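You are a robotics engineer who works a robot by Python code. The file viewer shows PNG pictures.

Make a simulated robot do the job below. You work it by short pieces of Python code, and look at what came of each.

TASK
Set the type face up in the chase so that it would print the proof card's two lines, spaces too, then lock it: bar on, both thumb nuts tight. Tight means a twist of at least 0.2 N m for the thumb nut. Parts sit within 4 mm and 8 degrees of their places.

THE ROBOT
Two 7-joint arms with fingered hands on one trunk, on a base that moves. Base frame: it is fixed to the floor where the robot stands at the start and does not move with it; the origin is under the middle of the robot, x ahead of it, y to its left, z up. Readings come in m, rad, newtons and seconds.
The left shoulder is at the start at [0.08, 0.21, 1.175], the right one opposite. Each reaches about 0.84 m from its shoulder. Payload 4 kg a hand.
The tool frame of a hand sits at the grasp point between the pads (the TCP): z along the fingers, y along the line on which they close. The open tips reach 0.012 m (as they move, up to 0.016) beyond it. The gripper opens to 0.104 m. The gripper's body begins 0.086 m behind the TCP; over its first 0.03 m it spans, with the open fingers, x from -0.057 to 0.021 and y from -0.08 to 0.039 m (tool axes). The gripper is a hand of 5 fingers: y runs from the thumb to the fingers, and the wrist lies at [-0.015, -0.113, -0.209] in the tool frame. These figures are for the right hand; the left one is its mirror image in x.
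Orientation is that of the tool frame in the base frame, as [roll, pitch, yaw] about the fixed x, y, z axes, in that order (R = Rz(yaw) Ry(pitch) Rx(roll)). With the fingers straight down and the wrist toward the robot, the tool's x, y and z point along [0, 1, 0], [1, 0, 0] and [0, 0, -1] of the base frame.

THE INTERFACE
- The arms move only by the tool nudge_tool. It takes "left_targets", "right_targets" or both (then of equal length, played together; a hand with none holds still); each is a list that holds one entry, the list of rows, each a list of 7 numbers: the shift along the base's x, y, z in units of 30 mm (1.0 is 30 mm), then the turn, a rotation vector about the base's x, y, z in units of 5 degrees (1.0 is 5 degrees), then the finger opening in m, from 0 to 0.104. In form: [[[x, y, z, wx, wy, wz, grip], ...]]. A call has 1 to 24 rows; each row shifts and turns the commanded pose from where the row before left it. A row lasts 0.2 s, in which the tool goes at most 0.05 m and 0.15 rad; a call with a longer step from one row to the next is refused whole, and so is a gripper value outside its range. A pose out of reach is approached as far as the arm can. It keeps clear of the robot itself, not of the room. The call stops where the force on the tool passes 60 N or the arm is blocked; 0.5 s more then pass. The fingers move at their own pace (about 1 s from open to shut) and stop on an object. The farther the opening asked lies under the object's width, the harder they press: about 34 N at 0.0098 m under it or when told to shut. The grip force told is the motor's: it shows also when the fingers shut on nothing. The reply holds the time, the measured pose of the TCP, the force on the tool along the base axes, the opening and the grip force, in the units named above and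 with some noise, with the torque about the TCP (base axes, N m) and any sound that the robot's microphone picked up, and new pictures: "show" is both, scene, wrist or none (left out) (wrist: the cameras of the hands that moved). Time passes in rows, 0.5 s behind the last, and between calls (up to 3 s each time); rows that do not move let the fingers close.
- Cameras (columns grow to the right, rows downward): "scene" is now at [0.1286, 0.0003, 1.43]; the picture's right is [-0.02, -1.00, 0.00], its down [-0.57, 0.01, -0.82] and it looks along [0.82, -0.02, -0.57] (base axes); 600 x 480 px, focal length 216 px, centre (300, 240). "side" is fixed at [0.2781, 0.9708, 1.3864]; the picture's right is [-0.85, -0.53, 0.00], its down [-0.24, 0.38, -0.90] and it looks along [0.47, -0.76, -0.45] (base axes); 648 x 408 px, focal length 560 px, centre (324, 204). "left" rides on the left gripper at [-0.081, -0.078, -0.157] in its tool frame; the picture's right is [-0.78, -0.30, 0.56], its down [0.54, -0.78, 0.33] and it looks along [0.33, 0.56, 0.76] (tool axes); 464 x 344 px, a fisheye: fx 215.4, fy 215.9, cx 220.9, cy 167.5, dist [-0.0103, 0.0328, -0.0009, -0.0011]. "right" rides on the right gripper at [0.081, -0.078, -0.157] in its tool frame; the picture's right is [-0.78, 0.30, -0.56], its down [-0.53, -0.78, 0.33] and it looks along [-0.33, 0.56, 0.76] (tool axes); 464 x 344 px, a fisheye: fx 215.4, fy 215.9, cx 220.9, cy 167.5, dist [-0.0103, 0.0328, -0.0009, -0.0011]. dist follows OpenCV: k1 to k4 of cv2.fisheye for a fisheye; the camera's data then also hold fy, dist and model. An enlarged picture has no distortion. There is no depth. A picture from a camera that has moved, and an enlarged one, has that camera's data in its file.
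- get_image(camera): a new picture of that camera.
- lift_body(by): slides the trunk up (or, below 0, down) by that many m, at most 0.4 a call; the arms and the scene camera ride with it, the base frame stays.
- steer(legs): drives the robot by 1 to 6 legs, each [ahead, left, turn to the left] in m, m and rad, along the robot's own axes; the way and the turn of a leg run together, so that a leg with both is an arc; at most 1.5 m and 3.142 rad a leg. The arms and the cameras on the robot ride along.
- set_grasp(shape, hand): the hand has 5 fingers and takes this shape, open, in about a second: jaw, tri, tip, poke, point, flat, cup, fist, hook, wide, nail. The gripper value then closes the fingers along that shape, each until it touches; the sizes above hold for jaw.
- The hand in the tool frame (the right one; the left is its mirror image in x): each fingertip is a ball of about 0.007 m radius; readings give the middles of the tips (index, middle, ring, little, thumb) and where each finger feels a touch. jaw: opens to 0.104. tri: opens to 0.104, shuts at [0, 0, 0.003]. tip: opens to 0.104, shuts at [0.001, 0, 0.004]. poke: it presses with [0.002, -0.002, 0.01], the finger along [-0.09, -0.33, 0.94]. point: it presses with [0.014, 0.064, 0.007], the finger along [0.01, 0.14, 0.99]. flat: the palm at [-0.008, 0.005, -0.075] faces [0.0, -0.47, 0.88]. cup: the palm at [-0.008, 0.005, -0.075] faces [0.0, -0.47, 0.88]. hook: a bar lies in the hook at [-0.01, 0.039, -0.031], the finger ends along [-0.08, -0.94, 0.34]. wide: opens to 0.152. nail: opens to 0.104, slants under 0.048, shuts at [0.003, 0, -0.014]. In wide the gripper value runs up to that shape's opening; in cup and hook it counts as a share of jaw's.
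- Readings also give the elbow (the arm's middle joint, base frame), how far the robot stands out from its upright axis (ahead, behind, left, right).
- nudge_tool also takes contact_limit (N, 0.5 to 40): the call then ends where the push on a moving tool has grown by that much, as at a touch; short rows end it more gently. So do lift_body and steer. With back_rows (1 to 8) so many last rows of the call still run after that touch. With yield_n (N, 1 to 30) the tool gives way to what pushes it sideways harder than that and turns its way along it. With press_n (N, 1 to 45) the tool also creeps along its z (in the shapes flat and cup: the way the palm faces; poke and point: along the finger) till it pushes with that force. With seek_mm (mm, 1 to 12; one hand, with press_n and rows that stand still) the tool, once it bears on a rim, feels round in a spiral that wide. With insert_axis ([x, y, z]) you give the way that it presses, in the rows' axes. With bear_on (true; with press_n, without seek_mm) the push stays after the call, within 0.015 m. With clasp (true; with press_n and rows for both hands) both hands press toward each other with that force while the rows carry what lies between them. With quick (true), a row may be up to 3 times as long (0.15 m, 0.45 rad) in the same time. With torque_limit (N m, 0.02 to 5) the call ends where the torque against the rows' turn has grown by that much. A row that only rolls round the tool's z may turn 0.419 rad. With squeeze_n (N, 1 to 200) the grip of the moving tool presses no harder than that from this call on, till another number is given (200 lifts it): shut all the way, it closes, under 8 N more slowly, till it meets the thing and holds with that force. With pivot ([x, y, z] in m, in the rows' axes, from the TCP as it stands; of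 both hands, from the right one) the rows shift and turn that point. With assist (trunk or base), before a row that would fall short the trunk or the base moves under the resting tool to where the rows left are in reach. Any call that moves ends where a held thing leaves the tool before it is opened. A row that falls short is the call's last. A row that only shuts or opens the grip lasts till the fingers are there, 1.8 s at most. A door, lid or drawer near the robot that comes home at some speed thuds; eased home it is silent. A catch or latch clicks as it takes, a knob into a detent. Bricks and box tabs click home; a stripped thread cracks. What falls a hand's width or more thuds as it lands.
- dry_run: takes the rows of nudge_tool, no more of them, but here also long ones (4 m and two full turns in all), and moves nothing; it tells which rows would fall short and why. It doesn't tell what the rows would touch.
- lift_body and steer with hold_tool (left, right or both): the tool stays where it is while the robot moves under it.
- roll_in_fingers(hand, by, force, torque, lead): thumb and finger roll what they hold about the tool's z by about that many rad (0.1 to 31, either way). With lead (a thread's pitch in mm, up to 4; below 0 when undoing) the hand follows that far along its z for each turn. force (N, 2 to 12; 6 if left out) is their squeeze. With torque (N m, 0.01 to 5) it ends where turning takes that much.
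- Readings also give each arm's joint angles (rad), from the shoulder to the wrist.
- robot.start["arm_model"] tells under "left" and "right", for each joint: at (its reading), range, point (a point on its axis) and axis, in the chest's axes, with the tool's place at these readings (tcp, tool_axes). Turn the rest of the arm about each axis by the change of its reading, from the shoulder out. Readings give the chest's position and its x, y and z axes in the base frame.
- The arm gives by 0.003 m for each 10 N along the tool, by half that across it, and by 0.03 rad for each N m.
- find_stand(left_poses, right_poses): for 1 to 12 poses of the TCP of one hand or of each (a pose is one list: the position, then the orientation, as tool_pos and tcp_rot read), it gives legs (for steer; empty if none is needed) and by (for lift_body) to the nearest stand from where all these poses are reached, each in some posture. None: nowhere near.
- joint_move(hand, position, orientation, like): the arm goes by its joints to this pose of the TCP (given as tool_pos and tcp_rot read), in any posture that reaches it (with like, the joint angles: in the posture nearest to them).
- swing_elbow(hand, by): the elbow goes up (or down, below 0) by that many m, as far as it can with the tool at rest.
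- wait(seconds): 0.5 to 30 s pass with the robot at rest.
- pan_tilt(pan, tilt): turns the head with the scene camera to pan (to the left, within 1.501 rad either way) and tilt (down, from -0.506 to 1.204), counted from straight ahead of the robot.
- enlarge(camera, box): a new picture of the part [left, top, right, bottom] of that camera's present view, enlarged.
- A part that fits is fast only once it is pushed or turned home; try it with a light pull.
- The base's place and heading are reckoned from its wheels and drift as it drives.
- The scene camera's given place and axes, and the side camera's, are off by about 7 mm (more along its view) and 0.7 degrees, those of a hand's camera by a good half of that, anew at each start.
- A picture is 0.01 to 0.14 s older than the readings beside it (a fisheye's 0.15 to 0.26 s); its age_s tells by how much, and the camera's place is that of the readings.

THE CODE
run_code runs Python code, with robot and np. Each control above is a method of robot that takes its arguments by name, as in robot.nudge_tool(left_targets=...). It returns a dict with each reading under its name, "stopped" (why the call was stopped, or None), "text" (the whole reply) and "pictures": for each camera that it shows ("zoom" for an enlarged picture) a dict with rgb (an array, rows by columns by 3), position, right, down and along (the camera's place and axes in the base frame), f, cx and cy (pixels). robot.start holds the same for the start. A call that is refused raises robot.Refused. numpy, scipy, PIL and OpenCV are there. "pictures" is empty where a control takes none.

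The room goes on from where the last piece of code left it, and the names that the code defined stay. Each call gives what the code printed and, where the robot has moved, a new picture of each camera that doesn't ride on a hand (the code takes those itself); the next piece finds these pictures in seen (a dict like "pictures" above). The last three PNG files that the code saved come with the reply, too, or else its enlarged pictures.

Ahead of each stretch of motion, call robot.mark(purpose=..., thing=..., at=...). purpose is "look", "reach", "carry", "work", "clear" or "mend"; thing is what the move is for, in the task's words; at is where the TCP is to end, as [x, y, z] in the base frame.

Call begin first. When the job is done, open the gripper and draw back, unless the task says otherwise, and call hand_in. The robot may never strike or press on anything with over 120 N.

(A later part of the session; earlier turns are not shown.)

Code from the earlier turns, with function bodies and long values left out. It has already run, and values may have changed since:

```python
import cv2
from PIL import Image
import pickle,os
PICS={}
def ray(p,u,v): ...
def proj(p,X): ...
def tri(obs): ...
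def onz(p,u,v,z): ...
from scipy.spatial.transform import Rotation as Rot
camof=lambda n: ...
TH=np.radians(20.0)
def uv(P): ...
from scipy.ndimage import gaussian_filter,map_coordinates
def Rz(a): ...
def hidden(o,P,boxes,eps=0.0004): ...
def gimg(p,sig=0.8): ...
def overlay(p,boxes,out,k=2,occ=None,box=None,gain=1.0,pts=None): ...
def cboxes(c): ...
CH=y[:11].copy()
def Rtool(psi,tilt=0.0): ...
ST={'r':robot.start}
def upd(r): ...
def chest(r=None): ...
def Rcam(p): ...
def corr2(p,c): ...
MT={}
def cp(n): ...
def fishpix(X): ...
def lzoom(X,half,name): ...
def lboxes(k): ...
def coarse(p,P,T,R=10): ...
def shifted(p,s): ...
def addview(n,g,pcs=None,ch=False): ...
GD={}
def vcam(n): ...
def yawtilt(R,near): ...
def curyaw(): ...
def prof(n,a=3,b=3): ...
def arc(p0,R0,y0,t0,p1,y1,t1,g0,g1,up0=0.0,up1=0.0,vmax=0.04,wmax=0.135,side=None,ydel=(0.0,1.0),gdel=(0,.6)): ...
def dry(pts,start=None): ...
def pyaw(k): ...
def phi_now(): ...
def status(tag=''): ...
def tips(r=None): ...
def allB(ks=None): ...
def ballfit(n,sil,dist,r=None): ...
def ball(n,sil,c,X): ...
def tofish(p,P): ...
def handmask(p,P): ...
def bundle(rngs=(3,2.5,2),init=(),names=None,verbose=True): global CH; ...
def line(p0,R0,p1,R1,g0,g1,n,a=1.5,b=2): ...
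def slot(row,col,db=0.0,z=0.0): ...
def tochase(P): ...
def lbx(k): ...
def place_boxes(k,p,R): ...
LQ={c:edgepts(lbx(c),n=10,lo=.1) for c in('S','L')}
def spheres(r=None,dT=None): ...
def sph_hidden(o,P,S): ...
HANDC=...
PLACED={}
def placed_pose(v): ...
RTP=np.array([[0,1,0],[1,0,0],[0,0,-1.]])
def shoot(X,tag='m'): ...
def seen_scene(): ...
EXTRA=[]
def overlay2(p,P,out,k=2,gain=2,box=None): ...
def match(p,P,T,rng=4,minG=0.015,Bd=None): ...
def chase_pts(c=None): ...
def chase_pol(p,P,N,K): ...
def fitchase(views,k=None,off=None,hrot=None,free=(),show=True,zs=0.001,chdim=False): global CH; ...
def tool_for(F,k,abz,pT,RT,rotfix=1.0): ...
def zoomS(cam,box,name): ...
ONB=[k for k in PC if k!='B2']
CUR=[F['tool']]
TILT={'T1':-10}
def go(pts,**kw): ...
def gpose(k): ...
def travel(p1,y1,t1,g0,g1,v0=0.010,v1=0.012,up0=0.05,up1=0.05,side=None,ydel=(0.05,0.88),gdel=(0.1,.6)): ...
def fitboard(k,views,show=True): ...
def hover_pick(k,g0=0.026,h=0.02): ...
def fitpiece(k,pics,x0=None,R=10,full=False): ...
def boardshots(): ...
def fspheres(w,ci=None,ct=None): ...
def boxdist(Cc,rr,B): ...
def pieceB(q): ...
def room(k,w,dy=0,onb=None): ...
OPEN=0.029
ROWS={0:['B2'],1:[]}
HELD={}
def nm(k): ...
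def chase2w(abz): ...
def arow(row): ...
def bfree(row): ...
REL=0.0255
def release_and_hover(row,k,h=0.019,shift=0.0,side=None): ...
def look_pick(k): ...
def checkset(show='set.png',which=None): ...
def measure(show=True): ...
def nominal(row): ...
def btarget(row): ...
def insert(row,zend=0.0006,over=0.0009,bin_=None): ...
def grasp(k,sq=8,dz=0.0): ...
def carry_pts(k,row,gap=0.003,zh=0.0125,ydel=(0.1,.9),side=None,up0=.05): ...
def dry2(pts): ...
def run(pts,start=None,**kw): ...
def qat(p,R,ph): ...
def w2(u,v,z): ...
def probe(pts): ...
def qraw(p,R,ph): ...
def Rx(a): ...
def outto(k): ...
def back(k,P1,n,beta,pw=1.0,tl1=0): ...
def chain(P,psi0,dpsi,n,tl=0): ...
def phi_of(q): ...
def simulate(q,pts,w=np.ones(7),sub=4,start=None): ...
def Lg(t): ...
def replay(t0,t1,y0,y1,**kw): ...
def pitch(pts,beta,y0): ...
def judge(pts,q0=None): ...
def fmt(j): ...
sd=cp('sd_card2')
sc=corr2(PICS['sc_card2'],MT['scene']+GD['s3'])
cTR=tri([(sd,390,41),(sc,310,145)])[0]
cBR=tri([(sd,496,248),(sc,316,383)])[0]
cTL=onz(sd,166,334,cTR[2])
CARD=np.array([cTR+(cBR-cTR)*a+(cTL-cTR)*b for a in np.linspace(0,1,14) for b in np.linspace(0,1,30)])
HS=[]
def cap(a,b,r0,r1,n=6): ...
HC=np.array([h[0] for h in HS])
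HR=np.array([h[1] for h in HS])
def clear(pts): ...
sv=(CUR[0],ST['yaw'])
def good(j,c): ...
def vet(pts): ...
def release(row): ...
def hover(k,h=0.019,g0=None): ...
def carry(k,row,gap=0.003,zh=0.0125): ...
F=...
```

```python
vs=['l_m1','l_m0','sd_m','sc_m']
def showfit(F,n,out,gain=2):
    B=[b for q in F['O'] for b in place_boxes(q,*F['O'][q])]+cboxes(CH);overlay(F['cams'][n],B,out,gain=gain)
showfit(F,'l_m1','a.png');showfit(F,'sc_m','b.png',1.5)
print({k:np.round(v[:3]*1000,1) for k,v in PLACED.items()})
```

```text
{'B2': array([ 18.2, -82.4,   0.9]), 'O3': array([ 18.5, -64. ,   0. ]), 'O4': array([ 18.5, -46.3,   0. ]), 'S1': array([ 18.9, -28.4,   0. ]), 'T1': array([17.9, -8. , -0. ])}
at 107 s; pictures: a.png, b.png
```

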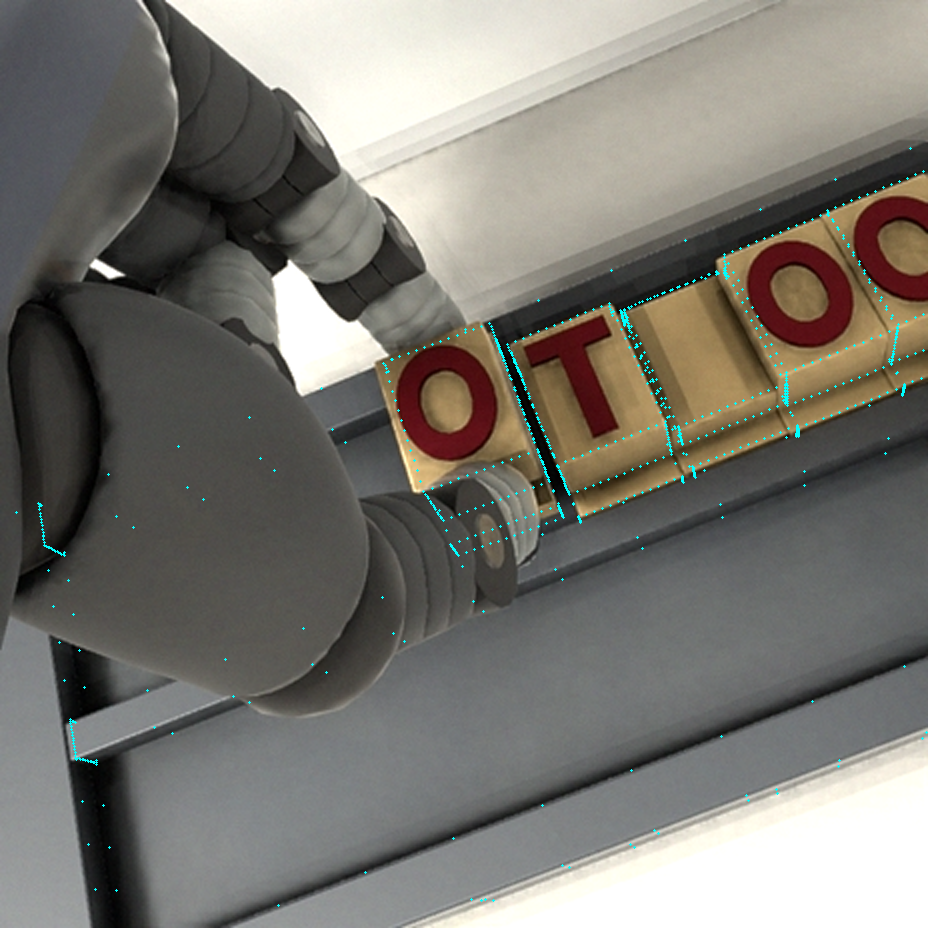

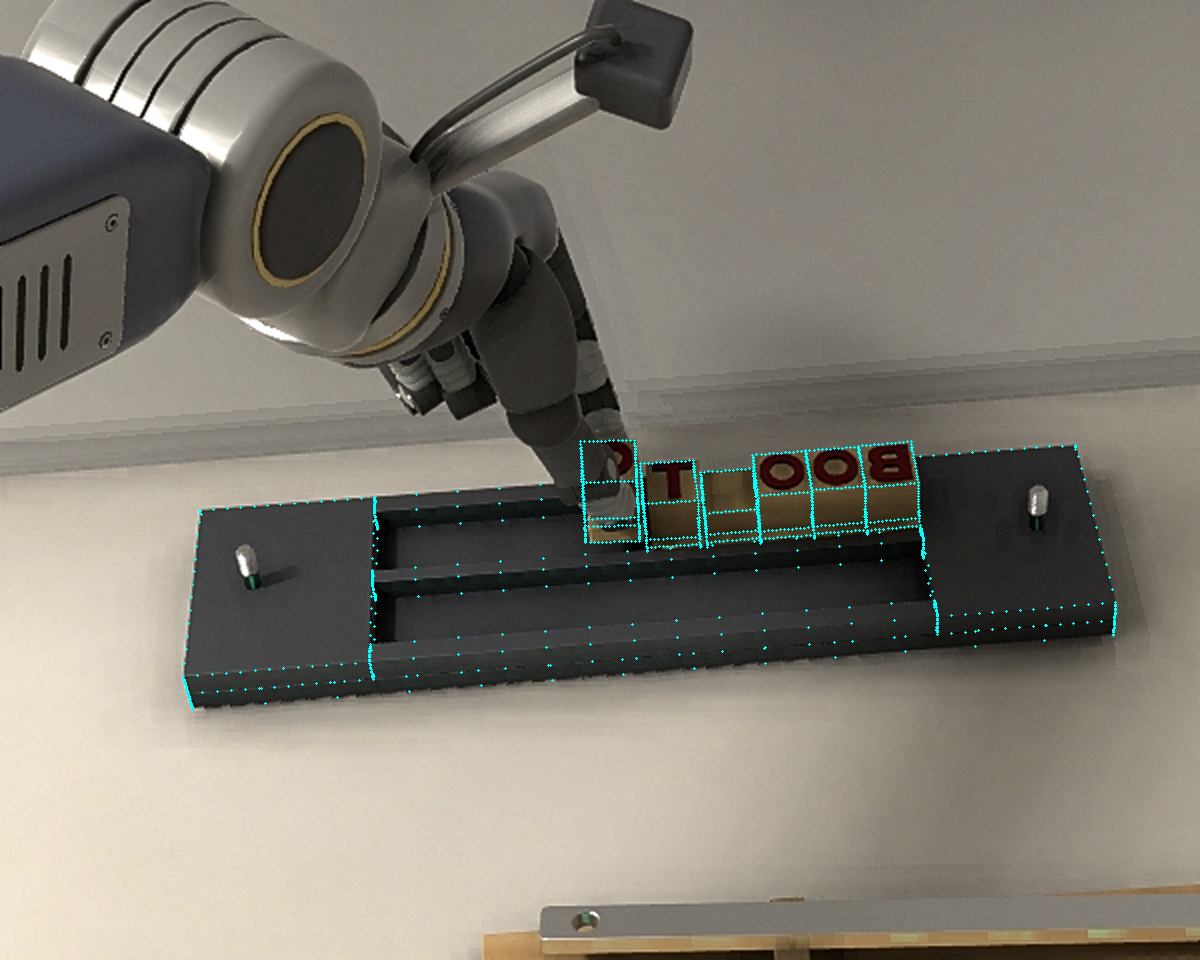

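```python
def fitchase(views,k=None,off=None,hrot=None,free=(),show=True,zs=0.001,fs=(.0005,.002,.0005,.02,.012,.012)):
    pT,RT=PICS[views[0]]['tool'];Pc,Tc,Nc,Kc=chase_pts();free=list(free);nc=len(Pc)
    fixed=[n for n in PLACED if n not in free];Pf=[Pc];Tf=[Tc]
    for n in fixed:
        t,R=placed_pose(PLACED[n]);L,TT=LQ['S' if n[0]=='S' else 'L'];Pf.append((t+L@R.T)[::2]);Tf.append((TT@R.T)[::2])
    Pa=np.vstack(Pf);Ta=np.vstack(Tf)
    x=np.r_[np.zeros(6),np.zeros(4),np.zeros(3) if off is None else off,np.zeros(3) if hrot is None else hrot,np.concatenate([PLACED[f] for f in free]) if free else []]
    x0=x.copy()
    sig=np.r_[[.0015]*3,[.0025]*3,[.7]*2,[.5]*2,.002,.0008,zs,.06,.06,.06,np.tile(fs,len(free))]
    def tool(x): return pT+x[:3],Rot.from_rotvec(x[3:6]).as_matrix()@RT
    base={n:(cp(n) if n[0]=='l' else corr2(PICS[n],MT[camof(n)]+GD['side' if n[:2]=='sd' else 's3'])) for n in views}
    def cam(n,x):
        p=base[n]
        if n[0]=='l':
            t,R=tool(x);D=R@RT.T;q=dict(p);q['position']=t+D@(p['position']-pT)
            for a in('right','down','along'):q[a]=D@p[a]
            return q
        return shifted(p,x[6:8] if n[:2]=='sd' else x[8:10])
    O0={n:placed_pose(v) for n,v in PLACED.items()}
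    def objs(x):
        O=dict(O0)
        for i,f in enumerate(free):O[f]=placed_pose(x[16+6*i:22+6*i])
        if k:t,R=tool(x);O[k]=(t+R@x[10:13],R@Rot.from_rotvec(x[13:16]).as_matrix()@RTP)
        return O
    act=([k] if k else [])+free
    def allp(x):
        O=objs(x);return np.vstack([Pa]+[O[n][0]+LQ['S' if n[0]=='S' else 'L'][0]@O[n][1].T for n in act]),O
    ids=np.r_[np.full(len(Pa),-1),np.repeat(np.arange(len(act)),len(LQ['L'][0]))]
    for it,rng in enumerate((3.5,3.5,3.5,3,2.2,2)):
        P,O=allp(x);T=np.vstack([Ta]+[LQ['S' if n[0]=='S' else 'L'][1]@O[n][1].T for n in act])
        PB=[b for n in O for b in place_boxes(n,*O[n])];B=cboxes(CH)+PB+EXTRA;S=spheres(dT=tool(x));M=[]
        for n in views:
            p=cam(n,x);q=proj(p,P);H_,W_=p['rgb'].shape[:2];Bd,Wc=chase_pol(p,Pc,Nc,Kc);W0=np.r_[Wc,np.full(len(Pa)-nc,.7),np.ones(len(ids)-len(Pa))];Bd=np.vstack([Bd,np.zeros((len(P)-nc,3))])
            i=np.where((q[:,0]>3)&(q[:,1]>3)&(q[:,0]<W_-3)&(q[:,1]<H_-3))[0]
            i=i[~hidden(p['position'],P[i],B,0.0002)&~sph_hidden(p['position'],P[i],S)]
            i=i[(i>=nc)|~hidden(p['position'],P[i],PB,-0.0012)]
            if n[0]=='l':i=i[np.array([cv2.pointPolygonTest(HANDC,(float(a),float(b)),False)<0 for a,b in tofish(p,P[i])],bool)]
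            if len(i)<4:continue
            mmpx=np.median((P[i]-p['position'])@p['along'])/p['f']*1000
            for g in range(-1,len(act)):
                j=i[ids[i]==g];pp=p
                if len(j)<4:continue
                if it<2:
                    if n[-1]=='0' or (n[:2]=='sc' and g>=0) or (it==0 and g>=0 and act[g]!=k):continue
                    if (n[0]=='l' and (it==0 or g>=0)) or g>=0:pp=shifted(p,coarse(p,P[j],T[j],int(min(14,(2.8 if g<0 else 2)/mmpx))))
                q,nn,ok,w=match(pp,P[j],T[j],rng*max(.6,.3/mmpx)**.7,0.02,Bd[j])
                M.append((n,j[ok],q[ok],nn[ok],(w*W0[j])[ok]*min(1,mmpx/.25)))
        def f(x):
            P=allp(x)[0];cs={n:cam(n,x) for n in views};return np.concatenate([((proj(cs[n],P[i])-q)*nn).sum(1)*w for n,i,q,nn,w in M])
        r0=f(x);J=np.stack([(f(x+1e-5*e)-r0)/1e-5 for e in np.eye(len(x))],1);dx=np.zeros(len(x))
        for _ in range(8):
            rr=r0+J@dx;w=(1/(1+(rr/.7)**2) if _ else np.ones(len(rr)))/1.0**2
            A=J.T@(J*w[:,None])+np.diag(1/sig**2);dx=-np.linalg.solve(A,J.T@(w*r0)+(x-x0)/sig**2)
        x=x+dx
    O=objs(x);out=dict(x=x,tool=tool(x),rms=float(np.sqrt(np.mean(f(x)**2))),O=O,cams={n:cam(n,x) for n in views},M=M)
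    for i,fn in enumerate(free):PLACED[fn]=x[16+6*i:22+6*i].copy()
    print('  fit rms %.2f'%out['rms'],'tool d',np.round(x[:3]*1000,1),np.round(np.degrees(x[3:6]),2),'px',np.round(x[6:10],1),end=' ')
    if k:
        rv=Rot.from_matrix(Rz(CH[2]).T@O[k][1]).as_rotvec();out['rv']=rv
        print('\n  held',k,'abz',np.round(tochase(O[k][0])*1000,2),'rot',np.round(np.degrees(rv),1),'in tool',np.round(x[10:13]*1000,1),np.round(np.degrees(x[13:16]),1),end=' ')
    for fn in free:print('\n  set',fn,np.round(PLACED[fn][:3]*1000,2),np.round(np.degrees(PLACED[fn][3:]),1),end=' ')
    print()
    if show:
        B=[b for n in O if n in act for b in place_boxes(n,*O[n])]+cboxes(CH);oc=[b for n in O if n not in act for b in place_boxes(n,*O[n])]
        overlay(out['cams'][views[1]],B,'t1.png',gain=1.8,k=1,occ=oc);overlay(out['cams'][views[2]],B,'t2.png',gain=1.7,k=2,box=(170,90,480,322),occ=oc)
        Image.fromarray(np.hstack([np.array(Image.open('t1.png')),np.array(Image.open('t2.png'))])).save(show if isinstance(show,str) else 'fit.png');os.remove('t1.png');os.remove('t2.png')
    return out
def tidy():
    for row in(0,1):
        for c,n in enumerate(ROWS[row]):
            v=PLACED[n];v[2:]=0;v[0]=np.clip(v[0],arow(row)-.0003,arow(row)+.0003)
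            if c<len(ROWS[row])-1:v[1]=-0.0823+0.018*c
PLACED['T1'][1]=-0.0100;tidy()
F=measure();showfit(F,'l_m1','a.png')
```

```text
fit rms 0.35 tool d [ 0.5 -1.2  2.2] [-0.09 -0.27  0.19] px [ 0.3 -0.4  0.1  0.1] 
  held O6 abz [18.91  9.95  9.54] rot [ 2.3  0.1 -0.6] in tool [ 6.9 -0.7 23.3] [ 0.6 22.5  0.8] 
  set T1 [17.99 -9.62  0.05] [0.7 1.2 0.5] 
  true-aim [ 0.5 -1.4 -0.1]
at 107 s; pictures: fit.png, a.png
```

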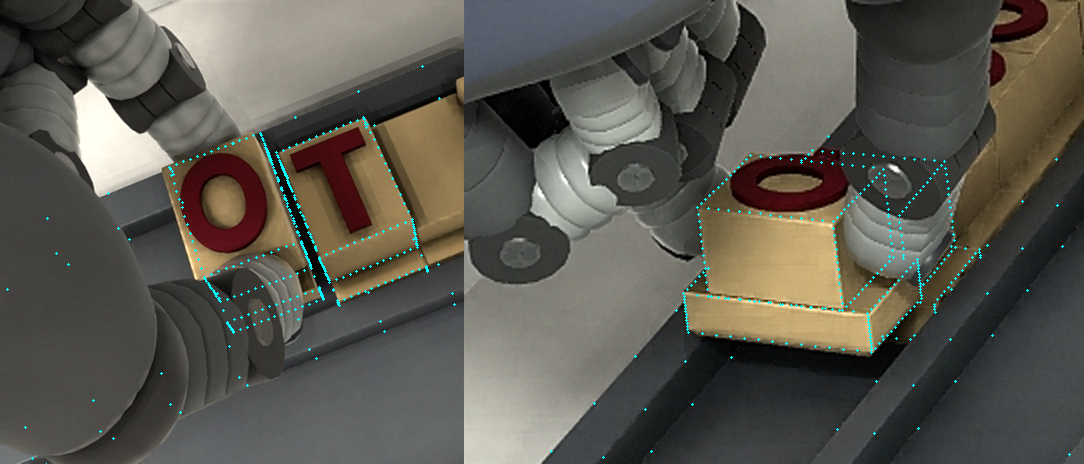

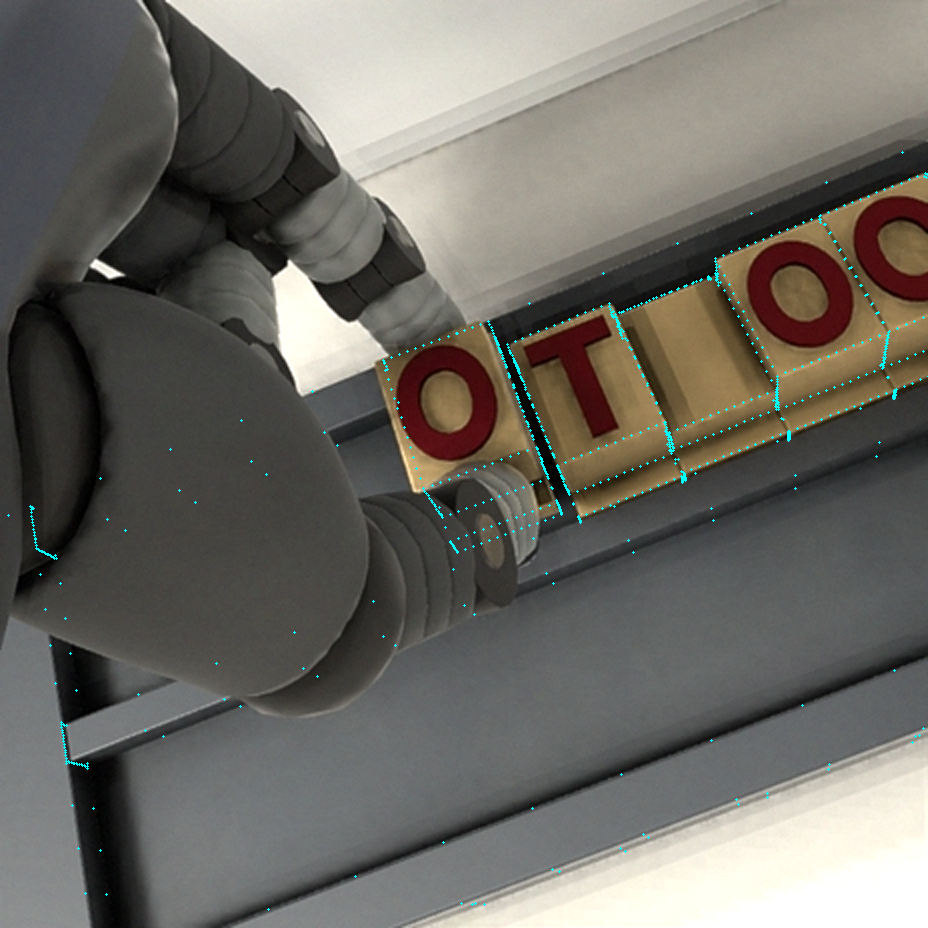

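```python
p=cp('l_m1');outl=[(305,95),(350,172),(405,212),(425,268),(468,322),(385,354),(352,322),(312,282),(292,292),(301,385),(345,450),(364,489),(425,483),(470,457),(518,465),(545,520),(540,573),(512,610),(402,655),(330,720),(240,705),(20,605)]
q=tofish(p,np.array([p['position']+ray(p,u/2,v/2)[1]*.2 for u,v in outl]));print(np.round(q).astype(int).tolist())
HANDC=np.array([(0,215),(77,205),(108,172),(149,130),(176,129)]+q.tolist()+[(143,293),(123,332),(118,344),(0,344)],np.float32)
_sph=sph_hidden
def sph_hidden(o,P,S):
    if np.linalg.norm(o-S[0][0])<0.25:return np.zeros(len(P),bool)   # the hand's own camera uses the outline
    return _sph(o,P,S)
HELD['off'][0]+=0.0005
F=measure()
```

```text
[[207, 157], [214, 170], [223, 177], [227, 186], [234, 195], [220, 200], [215, 195], [208, 188], [205, 190], [206, 205], [214, 216], [217, 222], [227, 221], [234, 217], [242, 218], [246, 227], [245, 235], [241, 240], [223, 247], [211, 257], [197, 254], [163, 238]]
  fit rms 0.36 tool d [ 0.5 -1.2  2.5] [-0.01 -0.23  0.16] px [ 0.3 -0.4  0.1  0.1] 
  held O6 abz [18.93  9.97  9.53] rot [ 2.4  0.3 -0.6] in tool [ 7.  -0.7 23.6] [ 0.7 22.4  0.7] 
  set T1 [18.02 -9.57  0.16] [0.6 1.3 0.4] 
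  true-aim [-0.  -0.   0.2]
at 107 s; pictures: fit.png
```

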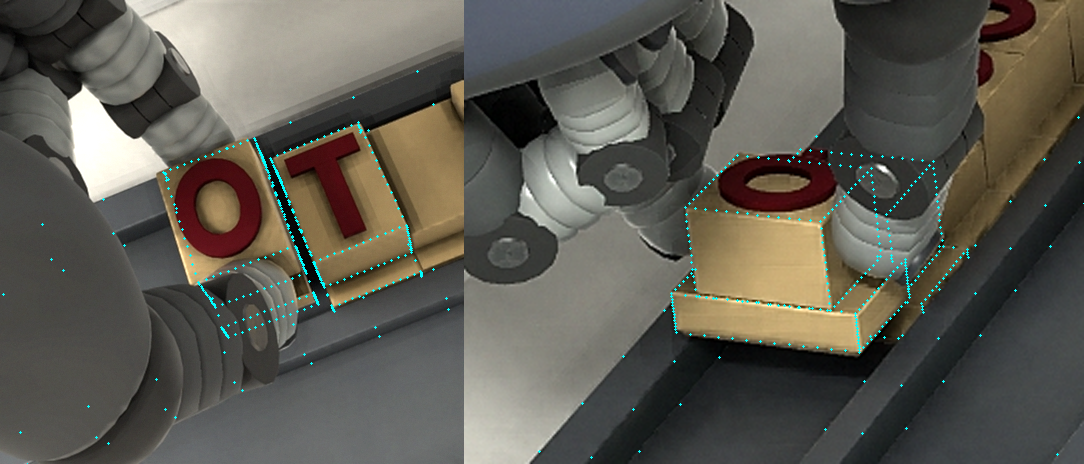

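```python
r=upd(robot.wait(seconds=0.5));status();F=measure()
```

```text
t 107.0 pos [ 1.0294 -0.0004  0.8889] err mm [ 0.6 -1.3 -3. ] rot [-0.11 -0.01  0.14] F [-0.9, 1.4, 0.2] w 0.0163 8.1 phi 96.00000000000001
  fit rms 0.34 tool d [ 0.7 -1.3  0.1] [-0.14 -0.15  0.13] px [ 0.2 -0.3 -0.   0.2] 
  held O6 abz [18.9   9.53  9.67] rot [ 2.4 -0.2 -0.8] in tool [ 6.2 -0.8 21.5] [ 0.1 22.6  1. ] 
  set T1 [18.   -9.75  0.18] [0.  0.6 0.5] 
  true-aim [ 0.3 -0.2 -2.1]
at 107 s; pictures: scene, side, fit.png
```

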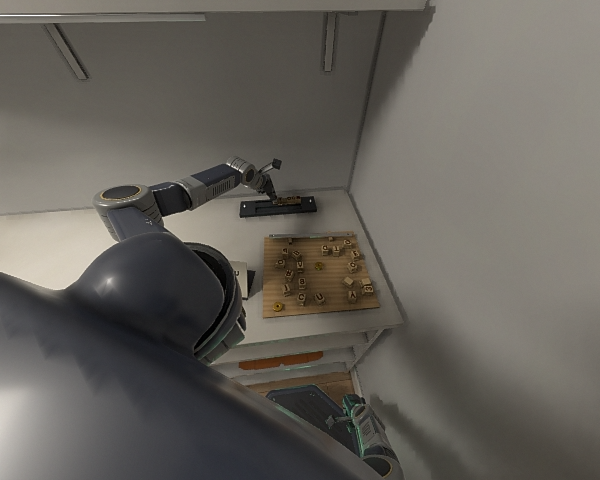

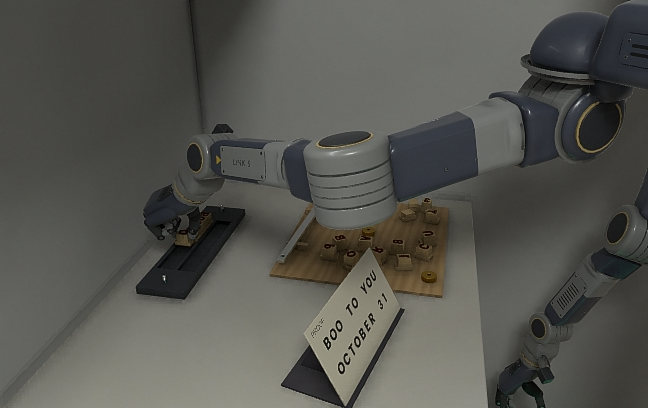

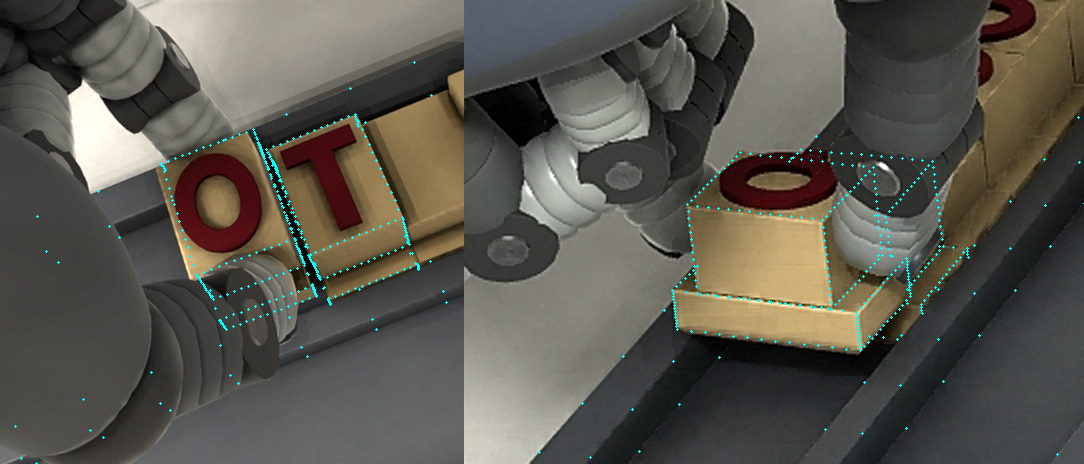

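```python
im=cv2.resize(np.clip(PICS['l_m0']['rgb']*2.,0,255).astype(np.uint8),None,fx=2,fy=2,interpolation=cv2.INTER_CUBIC)
for n,i,q,nn,w in F['M']:
    if n=='l_m0':
        for (u,v),a in zip(q*2,w):cv2.circle(im,(int(u),int(v)),2,(0,255,255),-1)
p=cp('l_m0');R_=Rcam(p)
def unfish(uvs):
    d=(np.array(uvs)-[220.9,167.5])/215.6;th=np.linalg.norm(d,axis=1);return np.c_[d/th[:,None]*np.sin(th)[:,None],np.cos(th)]@R_.T
cv2.polylines(im,[(proj(p,p['position']+unfish(HANDC[4:-4]))*2).astype(np.int32)],False,(255,0,255),1)
Image.fromarray(im).save('a.png')
```

```text
at 107 s; pictures: a.png
```

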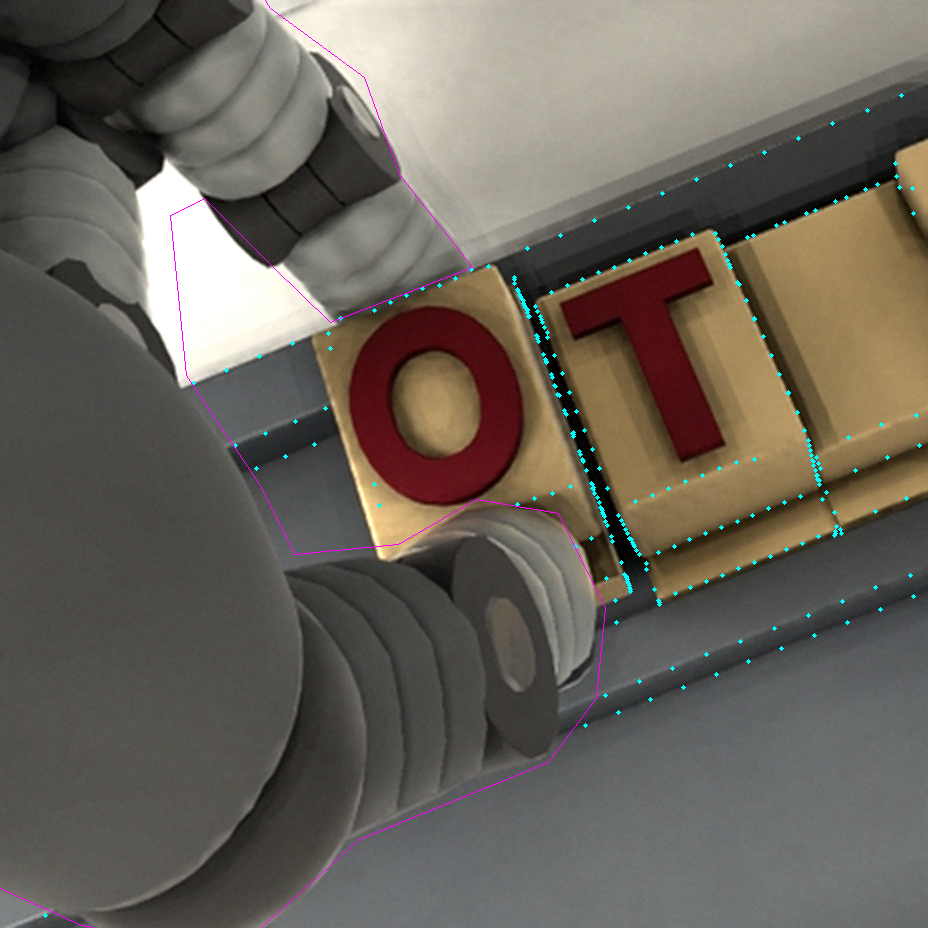

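```python
_G2={}
def glin(p):
    key=id(p['rgb'])
    if key not in _G2:_G2[key]=(gaussian_filter(np.asarray(p['rgb']).astype(float).mean(2),0.8),p['rgb'])
    return _G2[key][0]
def match(p,P,T,rng=4,minG=0.015,Bd=None):
    _,red=gimg(p);g=glin(p);q=proj(p,P);t=proj(p,P+1e-4*T)-q;t/=np.linalg.norm(t,axis=1)[:,None]+1e-12
    n=np.stack([-t[:,1],t[:,0]],1);ss=np.arange(-rng,rng+.01,.25)
    S=q[:,None]+n[:,None]*ss[None,:,None]
    def smp(I,S): return map_coordinates(I,[S[...,1]-.5,S[...,0]-.5],order=1,mode='nearest')
    G=0
    for a in(-1.5,0,1.5):
        Sa=S+a*t[:,None];G=G+(smp(g,Sa+.5*n[:,None])-smp(g,Sa-.5*n[:,None]))/3
    G=G/(smp(g,S).mean(1)[:,None]+6)
    if Bd is None:G=np.abs(G)
    else:
        sg=np.sign(((proj(p,P+1e-4*Bd)-q)*n).sum(1))[:,None];G=np.where(np.abs(Bd).sum(1)[:,None]==0,np.abs(G),np.maximum(G*sg,1e-6))
    G=G*(smp(red,S)<0.06)
    sc=G*np.exp(-(ss/rng)**2*1.0);i=sc.argmax(1);ar=np.arange(len(i))
    for _ in range(4):
        up=(G[ar,np.minimum(i+1,len(ss)-1)]>G[ar,i]);dn=(G[ar,np.maximum(i-1,0)]>G[ar,i])&~up;i=i+up-dn.astype(int)
    Gm=G[ar,i];ic=np.clip(i,1,len(ss)-2)
    ok=(Gm>minG)&(i>0)&(i<len(ss)-1)&(G[ar,ic-1]>0)&(G[ar,ic+1]>0)&(q[:,0]>4)&(q[:,1]>4)&(q[:,0]<g.shape[1]-4)&(q[:,1]<g.shape[0]-4)
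    m=q+n*ss[i][:,None];w=np.minimum(Gm/0.06,1)
    if ok.sum()>1 and len(m)<3000:   # model edges that snap to one and the same picture edge share its weight
        j=np.where(ok)[0];d=m[j][:,None]-m[j][None];dq=np.abs(((q[j][:,None]-q[j][None])*n[j][:,None]).sum(2))
        same=(np.abs((d*n[j][:,None]).sum(2))<1)&(np.abs((d*t[j][:,None]).sum(2))<6)&(dq>0.35)&(np.abs(t[j]@t[j].T)>.9);w[j]/=1+same.sum(1)
    return m,n,ok,w
HELD['off'][0]=0.0075
F=measure()
```

```text
fit rms 0.39 tool d [ 0.8 -1.3 -0.2] [-0.16 -0.13  0.12] px [ 0.3 -0.5 -0.1  0.1] 
  held O6 abz [18.77  9.42 10.24] rot [-0.3 -0.7 -0.7] in tool [ 5.9 -1.1 20.7] [-0.3 19.9  1. ] 
  set T1 [18.18 -9.88 -0.38] [-0.   0.6  0.7] 
  true-aim [ 0.1 -0.  -0.3]
at 107 s; pictures: fit.png
```

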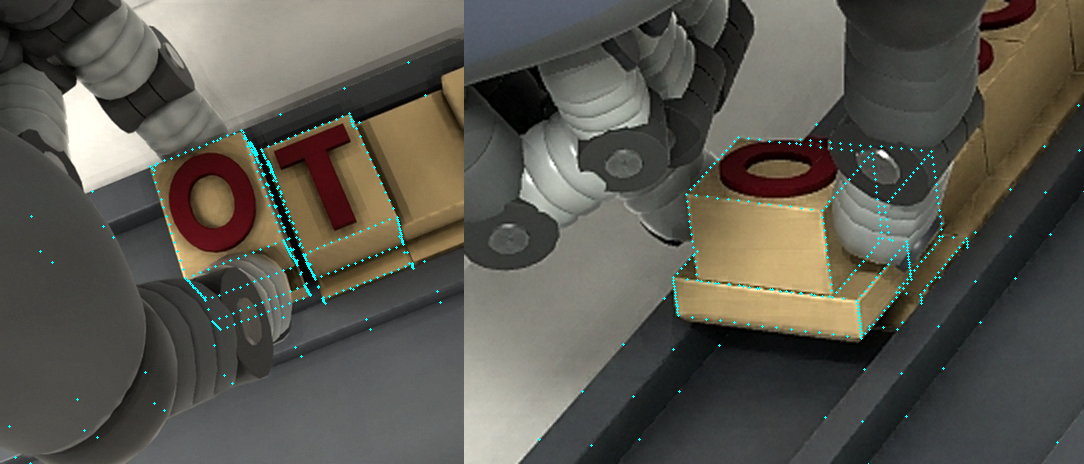

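```python
_cp=carry_pts
def carry_pts(k,row,gap=0.004,zh=0.0125,ydel=(0.1,.9)):
    pts,at=_cp(k,row,gap,zh,ydel);return pts+[pts[-1]],at
def carry(k,row,gap=0.004,zh=0.013):
    for yd in((0.1,.9),(0.08,.8),(0.08,.7),(0.08,.6)):
        pts,at=carry_pts(k,row,gap,zh,ydel=yd);ok,d=vet(pts);print('  carry',d)
        if ok:break
    else:return None
    robot.mark(purpose='carry',thing=nm(k),at=at.tolist());r=go(pts);status('carried')
    if k in ONB:ONB.remove(k)
    if r['stopped'] or r['left_gripper_width']<.012:return None
    tidy();return measure()
def seated(F,k,row,zmax):
    p=tochase(F['O'][k][0]);return abs(p[0]-arow(row))<.001 and p[2]<zmax and np.abs(F['rv']).max()<.07
r=insert(0);F=measure('fit0.png')
if not r['stopped'] and seated(F,'O6',0,.003):
    release(0)
    if hover('S2') and grasp('S2',dz=-0.0003):F=carry('S2',0)
```

```text
in t 108.6 pos [ 1.0296 -0.002   0.8811] err mm [-0.1  0.9  1.6] rot [ 0.34  0.27 -0.11] F [-0.9, 0.2, 0.4] w 0.0163 8.5 phi 96.00000000000001
  fit rms 0.39 tool d [ 0.5  0.2 -0.5] [-0.1  -0.09  0.1 ] px [ 0.3 -0.5 -0.1  0. ] 
  held O6 abz [18.74  7.9   1.24] rot [ 0.8 -0.3  0.8] in tool [ 6.4 -1.1 20.7] [-0.8 20.4  0. ] 
  set T1 [ 18.42 -10.25  -0.01] [ 0.2  0.3 -0.7] 
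  true-aim [0.4 0.4 0.8]
S2 phi 79..94 end 79 q6 0.66 ez 1.09 dq 0.17 mar 0.48 [0.165 0.056 0.017]
hover S2 t 115.8 pos [ 0.6407 -0.2037  0.8942] err mm [ 0.8 -0.9  0.7] rot [ 0.2  -0.3   0.17] F [-0.5, -1.4, 0.4] w 0.0268 0.0 phi 80.0
  board fit rms 0.65 880 cam d [0.4 0.1 2.9] [0.06 0.01 0.06] true-aim [-0.3  0.6  3.5] [ 0.27 -0.3   0.09]
  piece S2 moved mm [0. 0.] -0.6 rms 0.64 132
  tips [[-0.0011, 0.0224, 0.0038], [0.0003, -0.0228, 0.0032]]
grasp t 117.9 pos [ 0.6412 -0.2042  0.8732] err mm [ 0.8 -2.4 -1. ] rot [-0.32 -0.28 -0.23] F [-0.6, -0.6, 2.5] w 0.0192 7.7 phi 80.0
  touch [[-0.0001, 0.0126, 0.0056], None, None, None, [0.0, -0.0132, 0.0043]]
  off [-0.5 -1.3 18.6]
  carry phi 78..91 end 91 q6 0.89 ez 1.08 dq 0.14 mar 0.42 [0.159 0.057 0.017]
carried t 124.0 pos [1.0288 0.0191 0.8876] err mm [-0.6  0.1 -1.4] rot [0.15 0.09 0.03] F [0.0, 0.0, 0.1] w 0.0192 8.2 phi 92.0
  fit rms 0.46 tool d [ 1.6  0.3 -0.5] [0.07 0.01 0.15] px [ 0.3 -0.3  0.   0.1] 
  held S2 abz [18.86 27.47 10.68] rot [-1.8  1.   1.1] in tool [-1.4 -1.1 17.3] [ 1.1 -2.  -1. ] 
  set O6 [18.46  7.73 -0.19] [0.2 0.4 0.1] 
  true-aim [ 0.8 -1.1 -3.7]
at 124 s; pictures: scene, side, fit0.png, board.png, fit.png
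```

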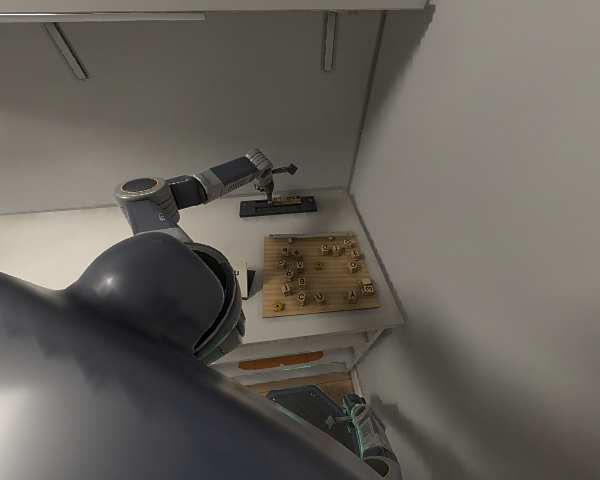

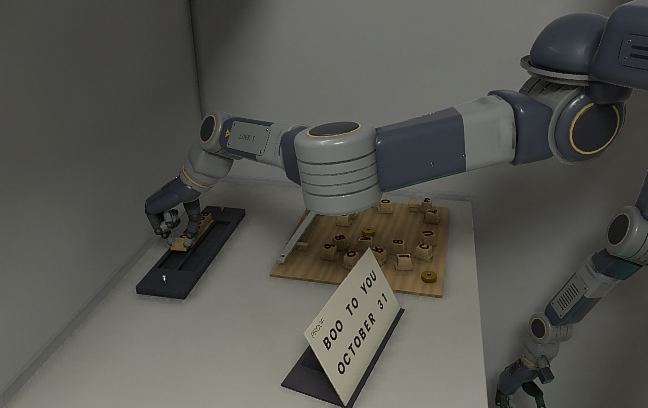

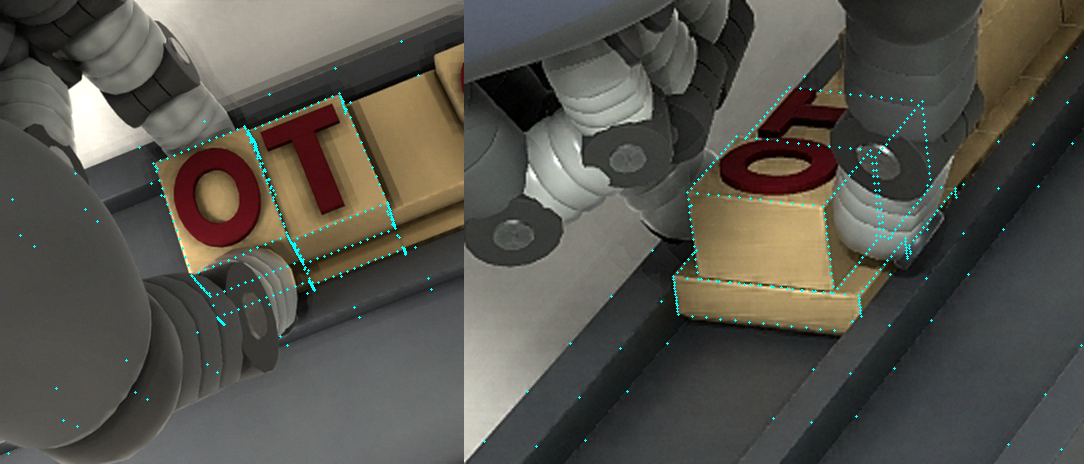

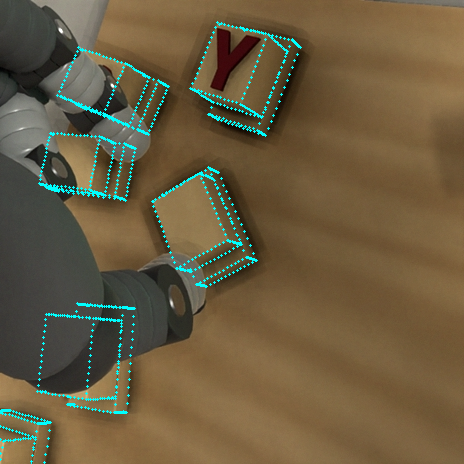

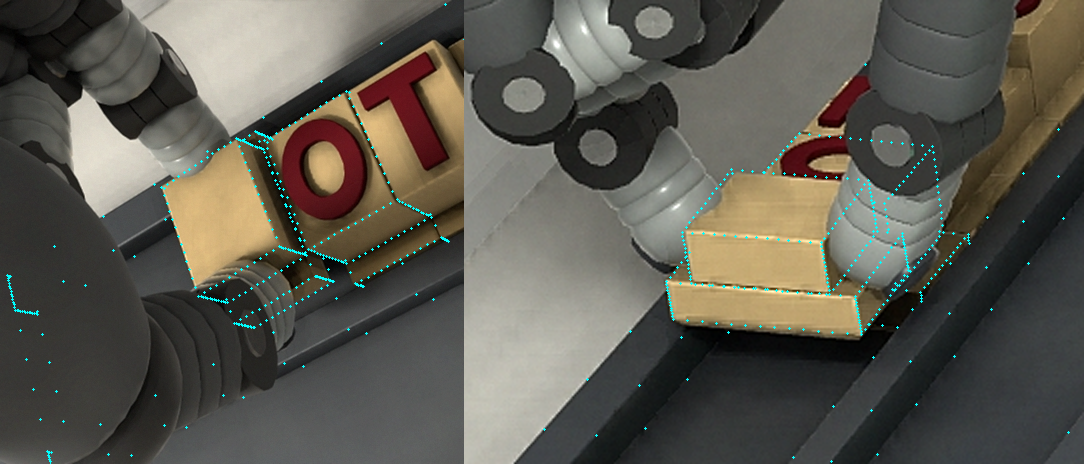

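```python
def hover(k,h=0.019,g0=None):
    p1,R1=gpose(k);z=np.array([0,0,1.]);tl=np.radians(TILT.get(k,0));g0=g0 or REL
    for yd in((0.05,0.88),(0.1,.95),(.08,.8)):
        pts=travel(p1+z*(h+.010),pyaw(k),tl,g0,g0,v0=.012,v1=0,up1=0.025,ydel=yd)
        pts=[(p,R,g0 if i<3 else OPEN) for i,(p,R,g) in enumerate(pts)]+[(p1+z*(h+d),R1,OPEN) for d in(.002,0,0,0)]
        ok,d=vet(pts+[(p1,R1,OPEN)]);print(k,d)
        if ok:break
    else:return False
    robot.mark(purpose='reach',thing=nm(k),at=p1.tolist());r=go(pts);status('hover '+k)
    return look_pick(k) and not r['stopped']
r=insert(0,zend=0.0036);F=measure('fit0.png')
if not r['stopped'] and seated(F,'S2',0,.0055):
    release(0)
    if hover('O1'):
        checkset()
        if grasp('O1',dz=0.0012):F=carry('O1',1)
```

```text
in t 125.6 pos [1.0295 0.015  0.8799] err mm [0.3 0.8 1.6] rot [ 0.17  0.46 -0.02] F [0.7, 0.9, 0.3] w 0.0195 8.2 phi 92.0
  fit rms 0.38 tool d [ 0.1 -0.4 -3.2] [-0.18  0.08  0.03] px [ 0.2 -0.3 -0.1  0.2] 
  held S2 abz [18.29 25.83  3.71] rot [1.6 0.5 0.9] in tool [-0.9 -0.8 17.3] [ 1.1 -0.2 -1.7] 
  set O6 [18.77  7.6  -0.26] [-0.2  0.3 -0.3] 
  true-aim [-0.4  0.4  0.1]
O1 phi 78..93 end 78 q6 0.90 ez 1.10 dq 0.14 mar 0.57 [0.209 0.037 0.017]
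hover O1 t 131.5 pos [ 0.7774 -0.233   0.8994] err mm [-1.7  1.1  1.4] rot [ 0.15  0.01 -0.14] F [0.1, 0.7, 0.0] w 0.0288 0.2 phi 80.0
  board fit rms 0.67 1261 cam d [ 0.2  0.  -0.9] [-0.09  0.04  0.02] true-aim [-1.1  1.4  0.1] [ 0.04  0.04 -0.07]
  piece O1 moved mm [0.3 0.1] 0.8 rms 0.73 131
  tips [[-0.0002, 0.0218, 0.0037], [-0.0003, -0.0221, 0.0027]]
grasp t 133.7 pos [ 0.7789 -0.2332  0.882 ] err mm [-0.1  0.   1.8] rot [ 0.03  0.   -0.14] F [0.3, 0.0, -0.5] w 0.0179 8.6 phi 80.0
  touch [[0.0005, 0.0095, 0.0034], None, None, None, [-0.0001, -0.0123, 0.0032]]
  off [-0.5 -1.  23.6]
  carry phi 79..95 end 95 q6 0.90 ez 1.10 dq 0.16 mar 0.59 [0.214 0.038 0.052]
carried t 138.4 pos [ 0.9945 -0.0904  0.8945] err mm [ 1.2 -0.6  0.5] rot [ 0.02 -0.21  0.09] F [0.3, 0.2, 0.7] w 0.0167 8.2 phi 96.00000000000001
  fit rms 0.42 tool d [ 2.3  0.2 -0.5] [ 0.25 -0.31 -0.09] px [ 0.8 -0.2 -0.   0.1] 
  held O1 abz [-17.59 -81.21  11.71] rot [-1.7 -0.4 -0.5] in tool [-1.3 -1.  26. ] [ 0.1 -1.8  0.4] 
  true-aim [ 1.2 -2.   1.1]
at 138 s; pictures: scene, side, board.png, set.png, fit.png
```

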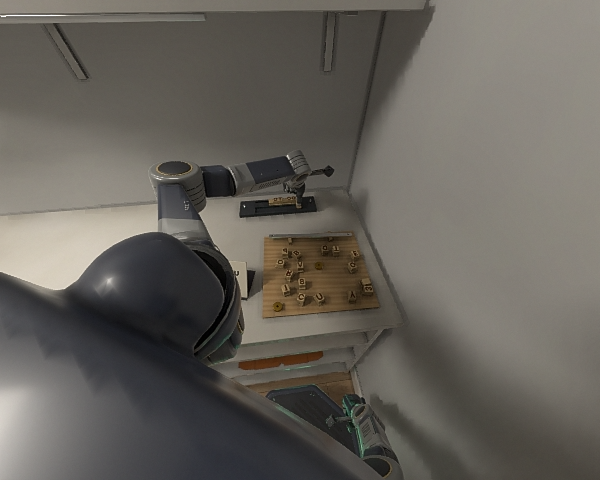

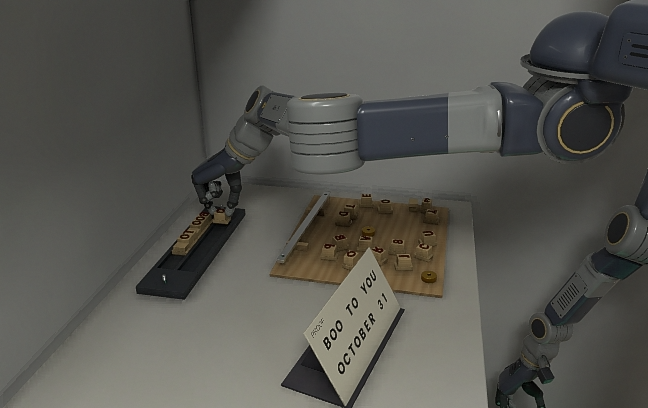

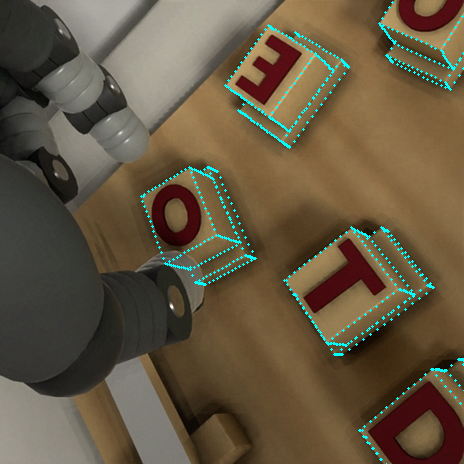

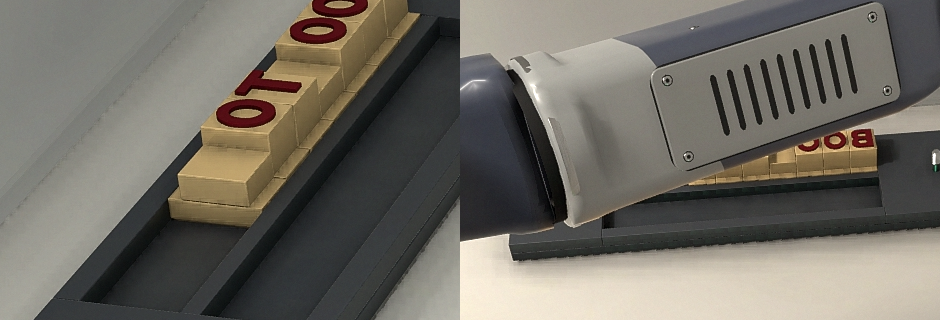

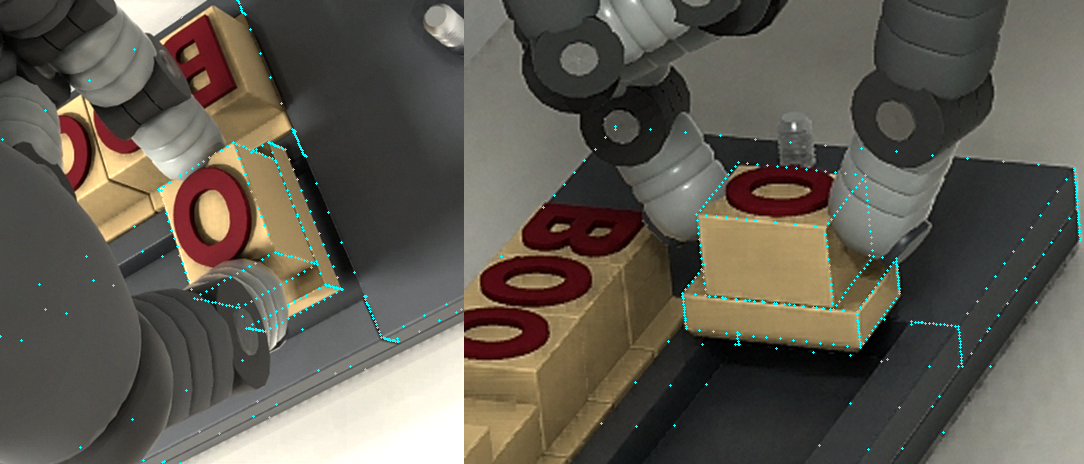

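```python
r=insert(1,zend=0.0030,over=0.0007);F=measure('fit0.png')
print(seated(F,'O1',1,.0055),ST['r']['left_touch'])
```

```text
in t 140.0 pos [ 0.9929 -0.0919  0.8868] err mm [-1.1  1.8  0.4] rot [-0.32  0.58 -0.22] F [0.1, -0.7, 0.4] w 0.0167 7.8 phi 96.00000000000001
  fit rms 0.41 tool d [-0.7 -0.9 -0.4] [ 0.05 -0.01 -0.02] px [ 0.5 -0.1  0.   0.2] 
  held O1 abz [-17.99 -82.08   2.97] rot [ 1.  -0.2 -0.9] in tool [-0.6 -0.4 26.3] [-0.4 -0.4  0.9] 
  true-aim [-0.1  0.1  0.2]
True [[-0.0013, 0.0101, 0.004], None, None, None, [-0.0012, -0.0121, 0.0026]]
at 140 s; pictures: scene, side, fit0.png
```

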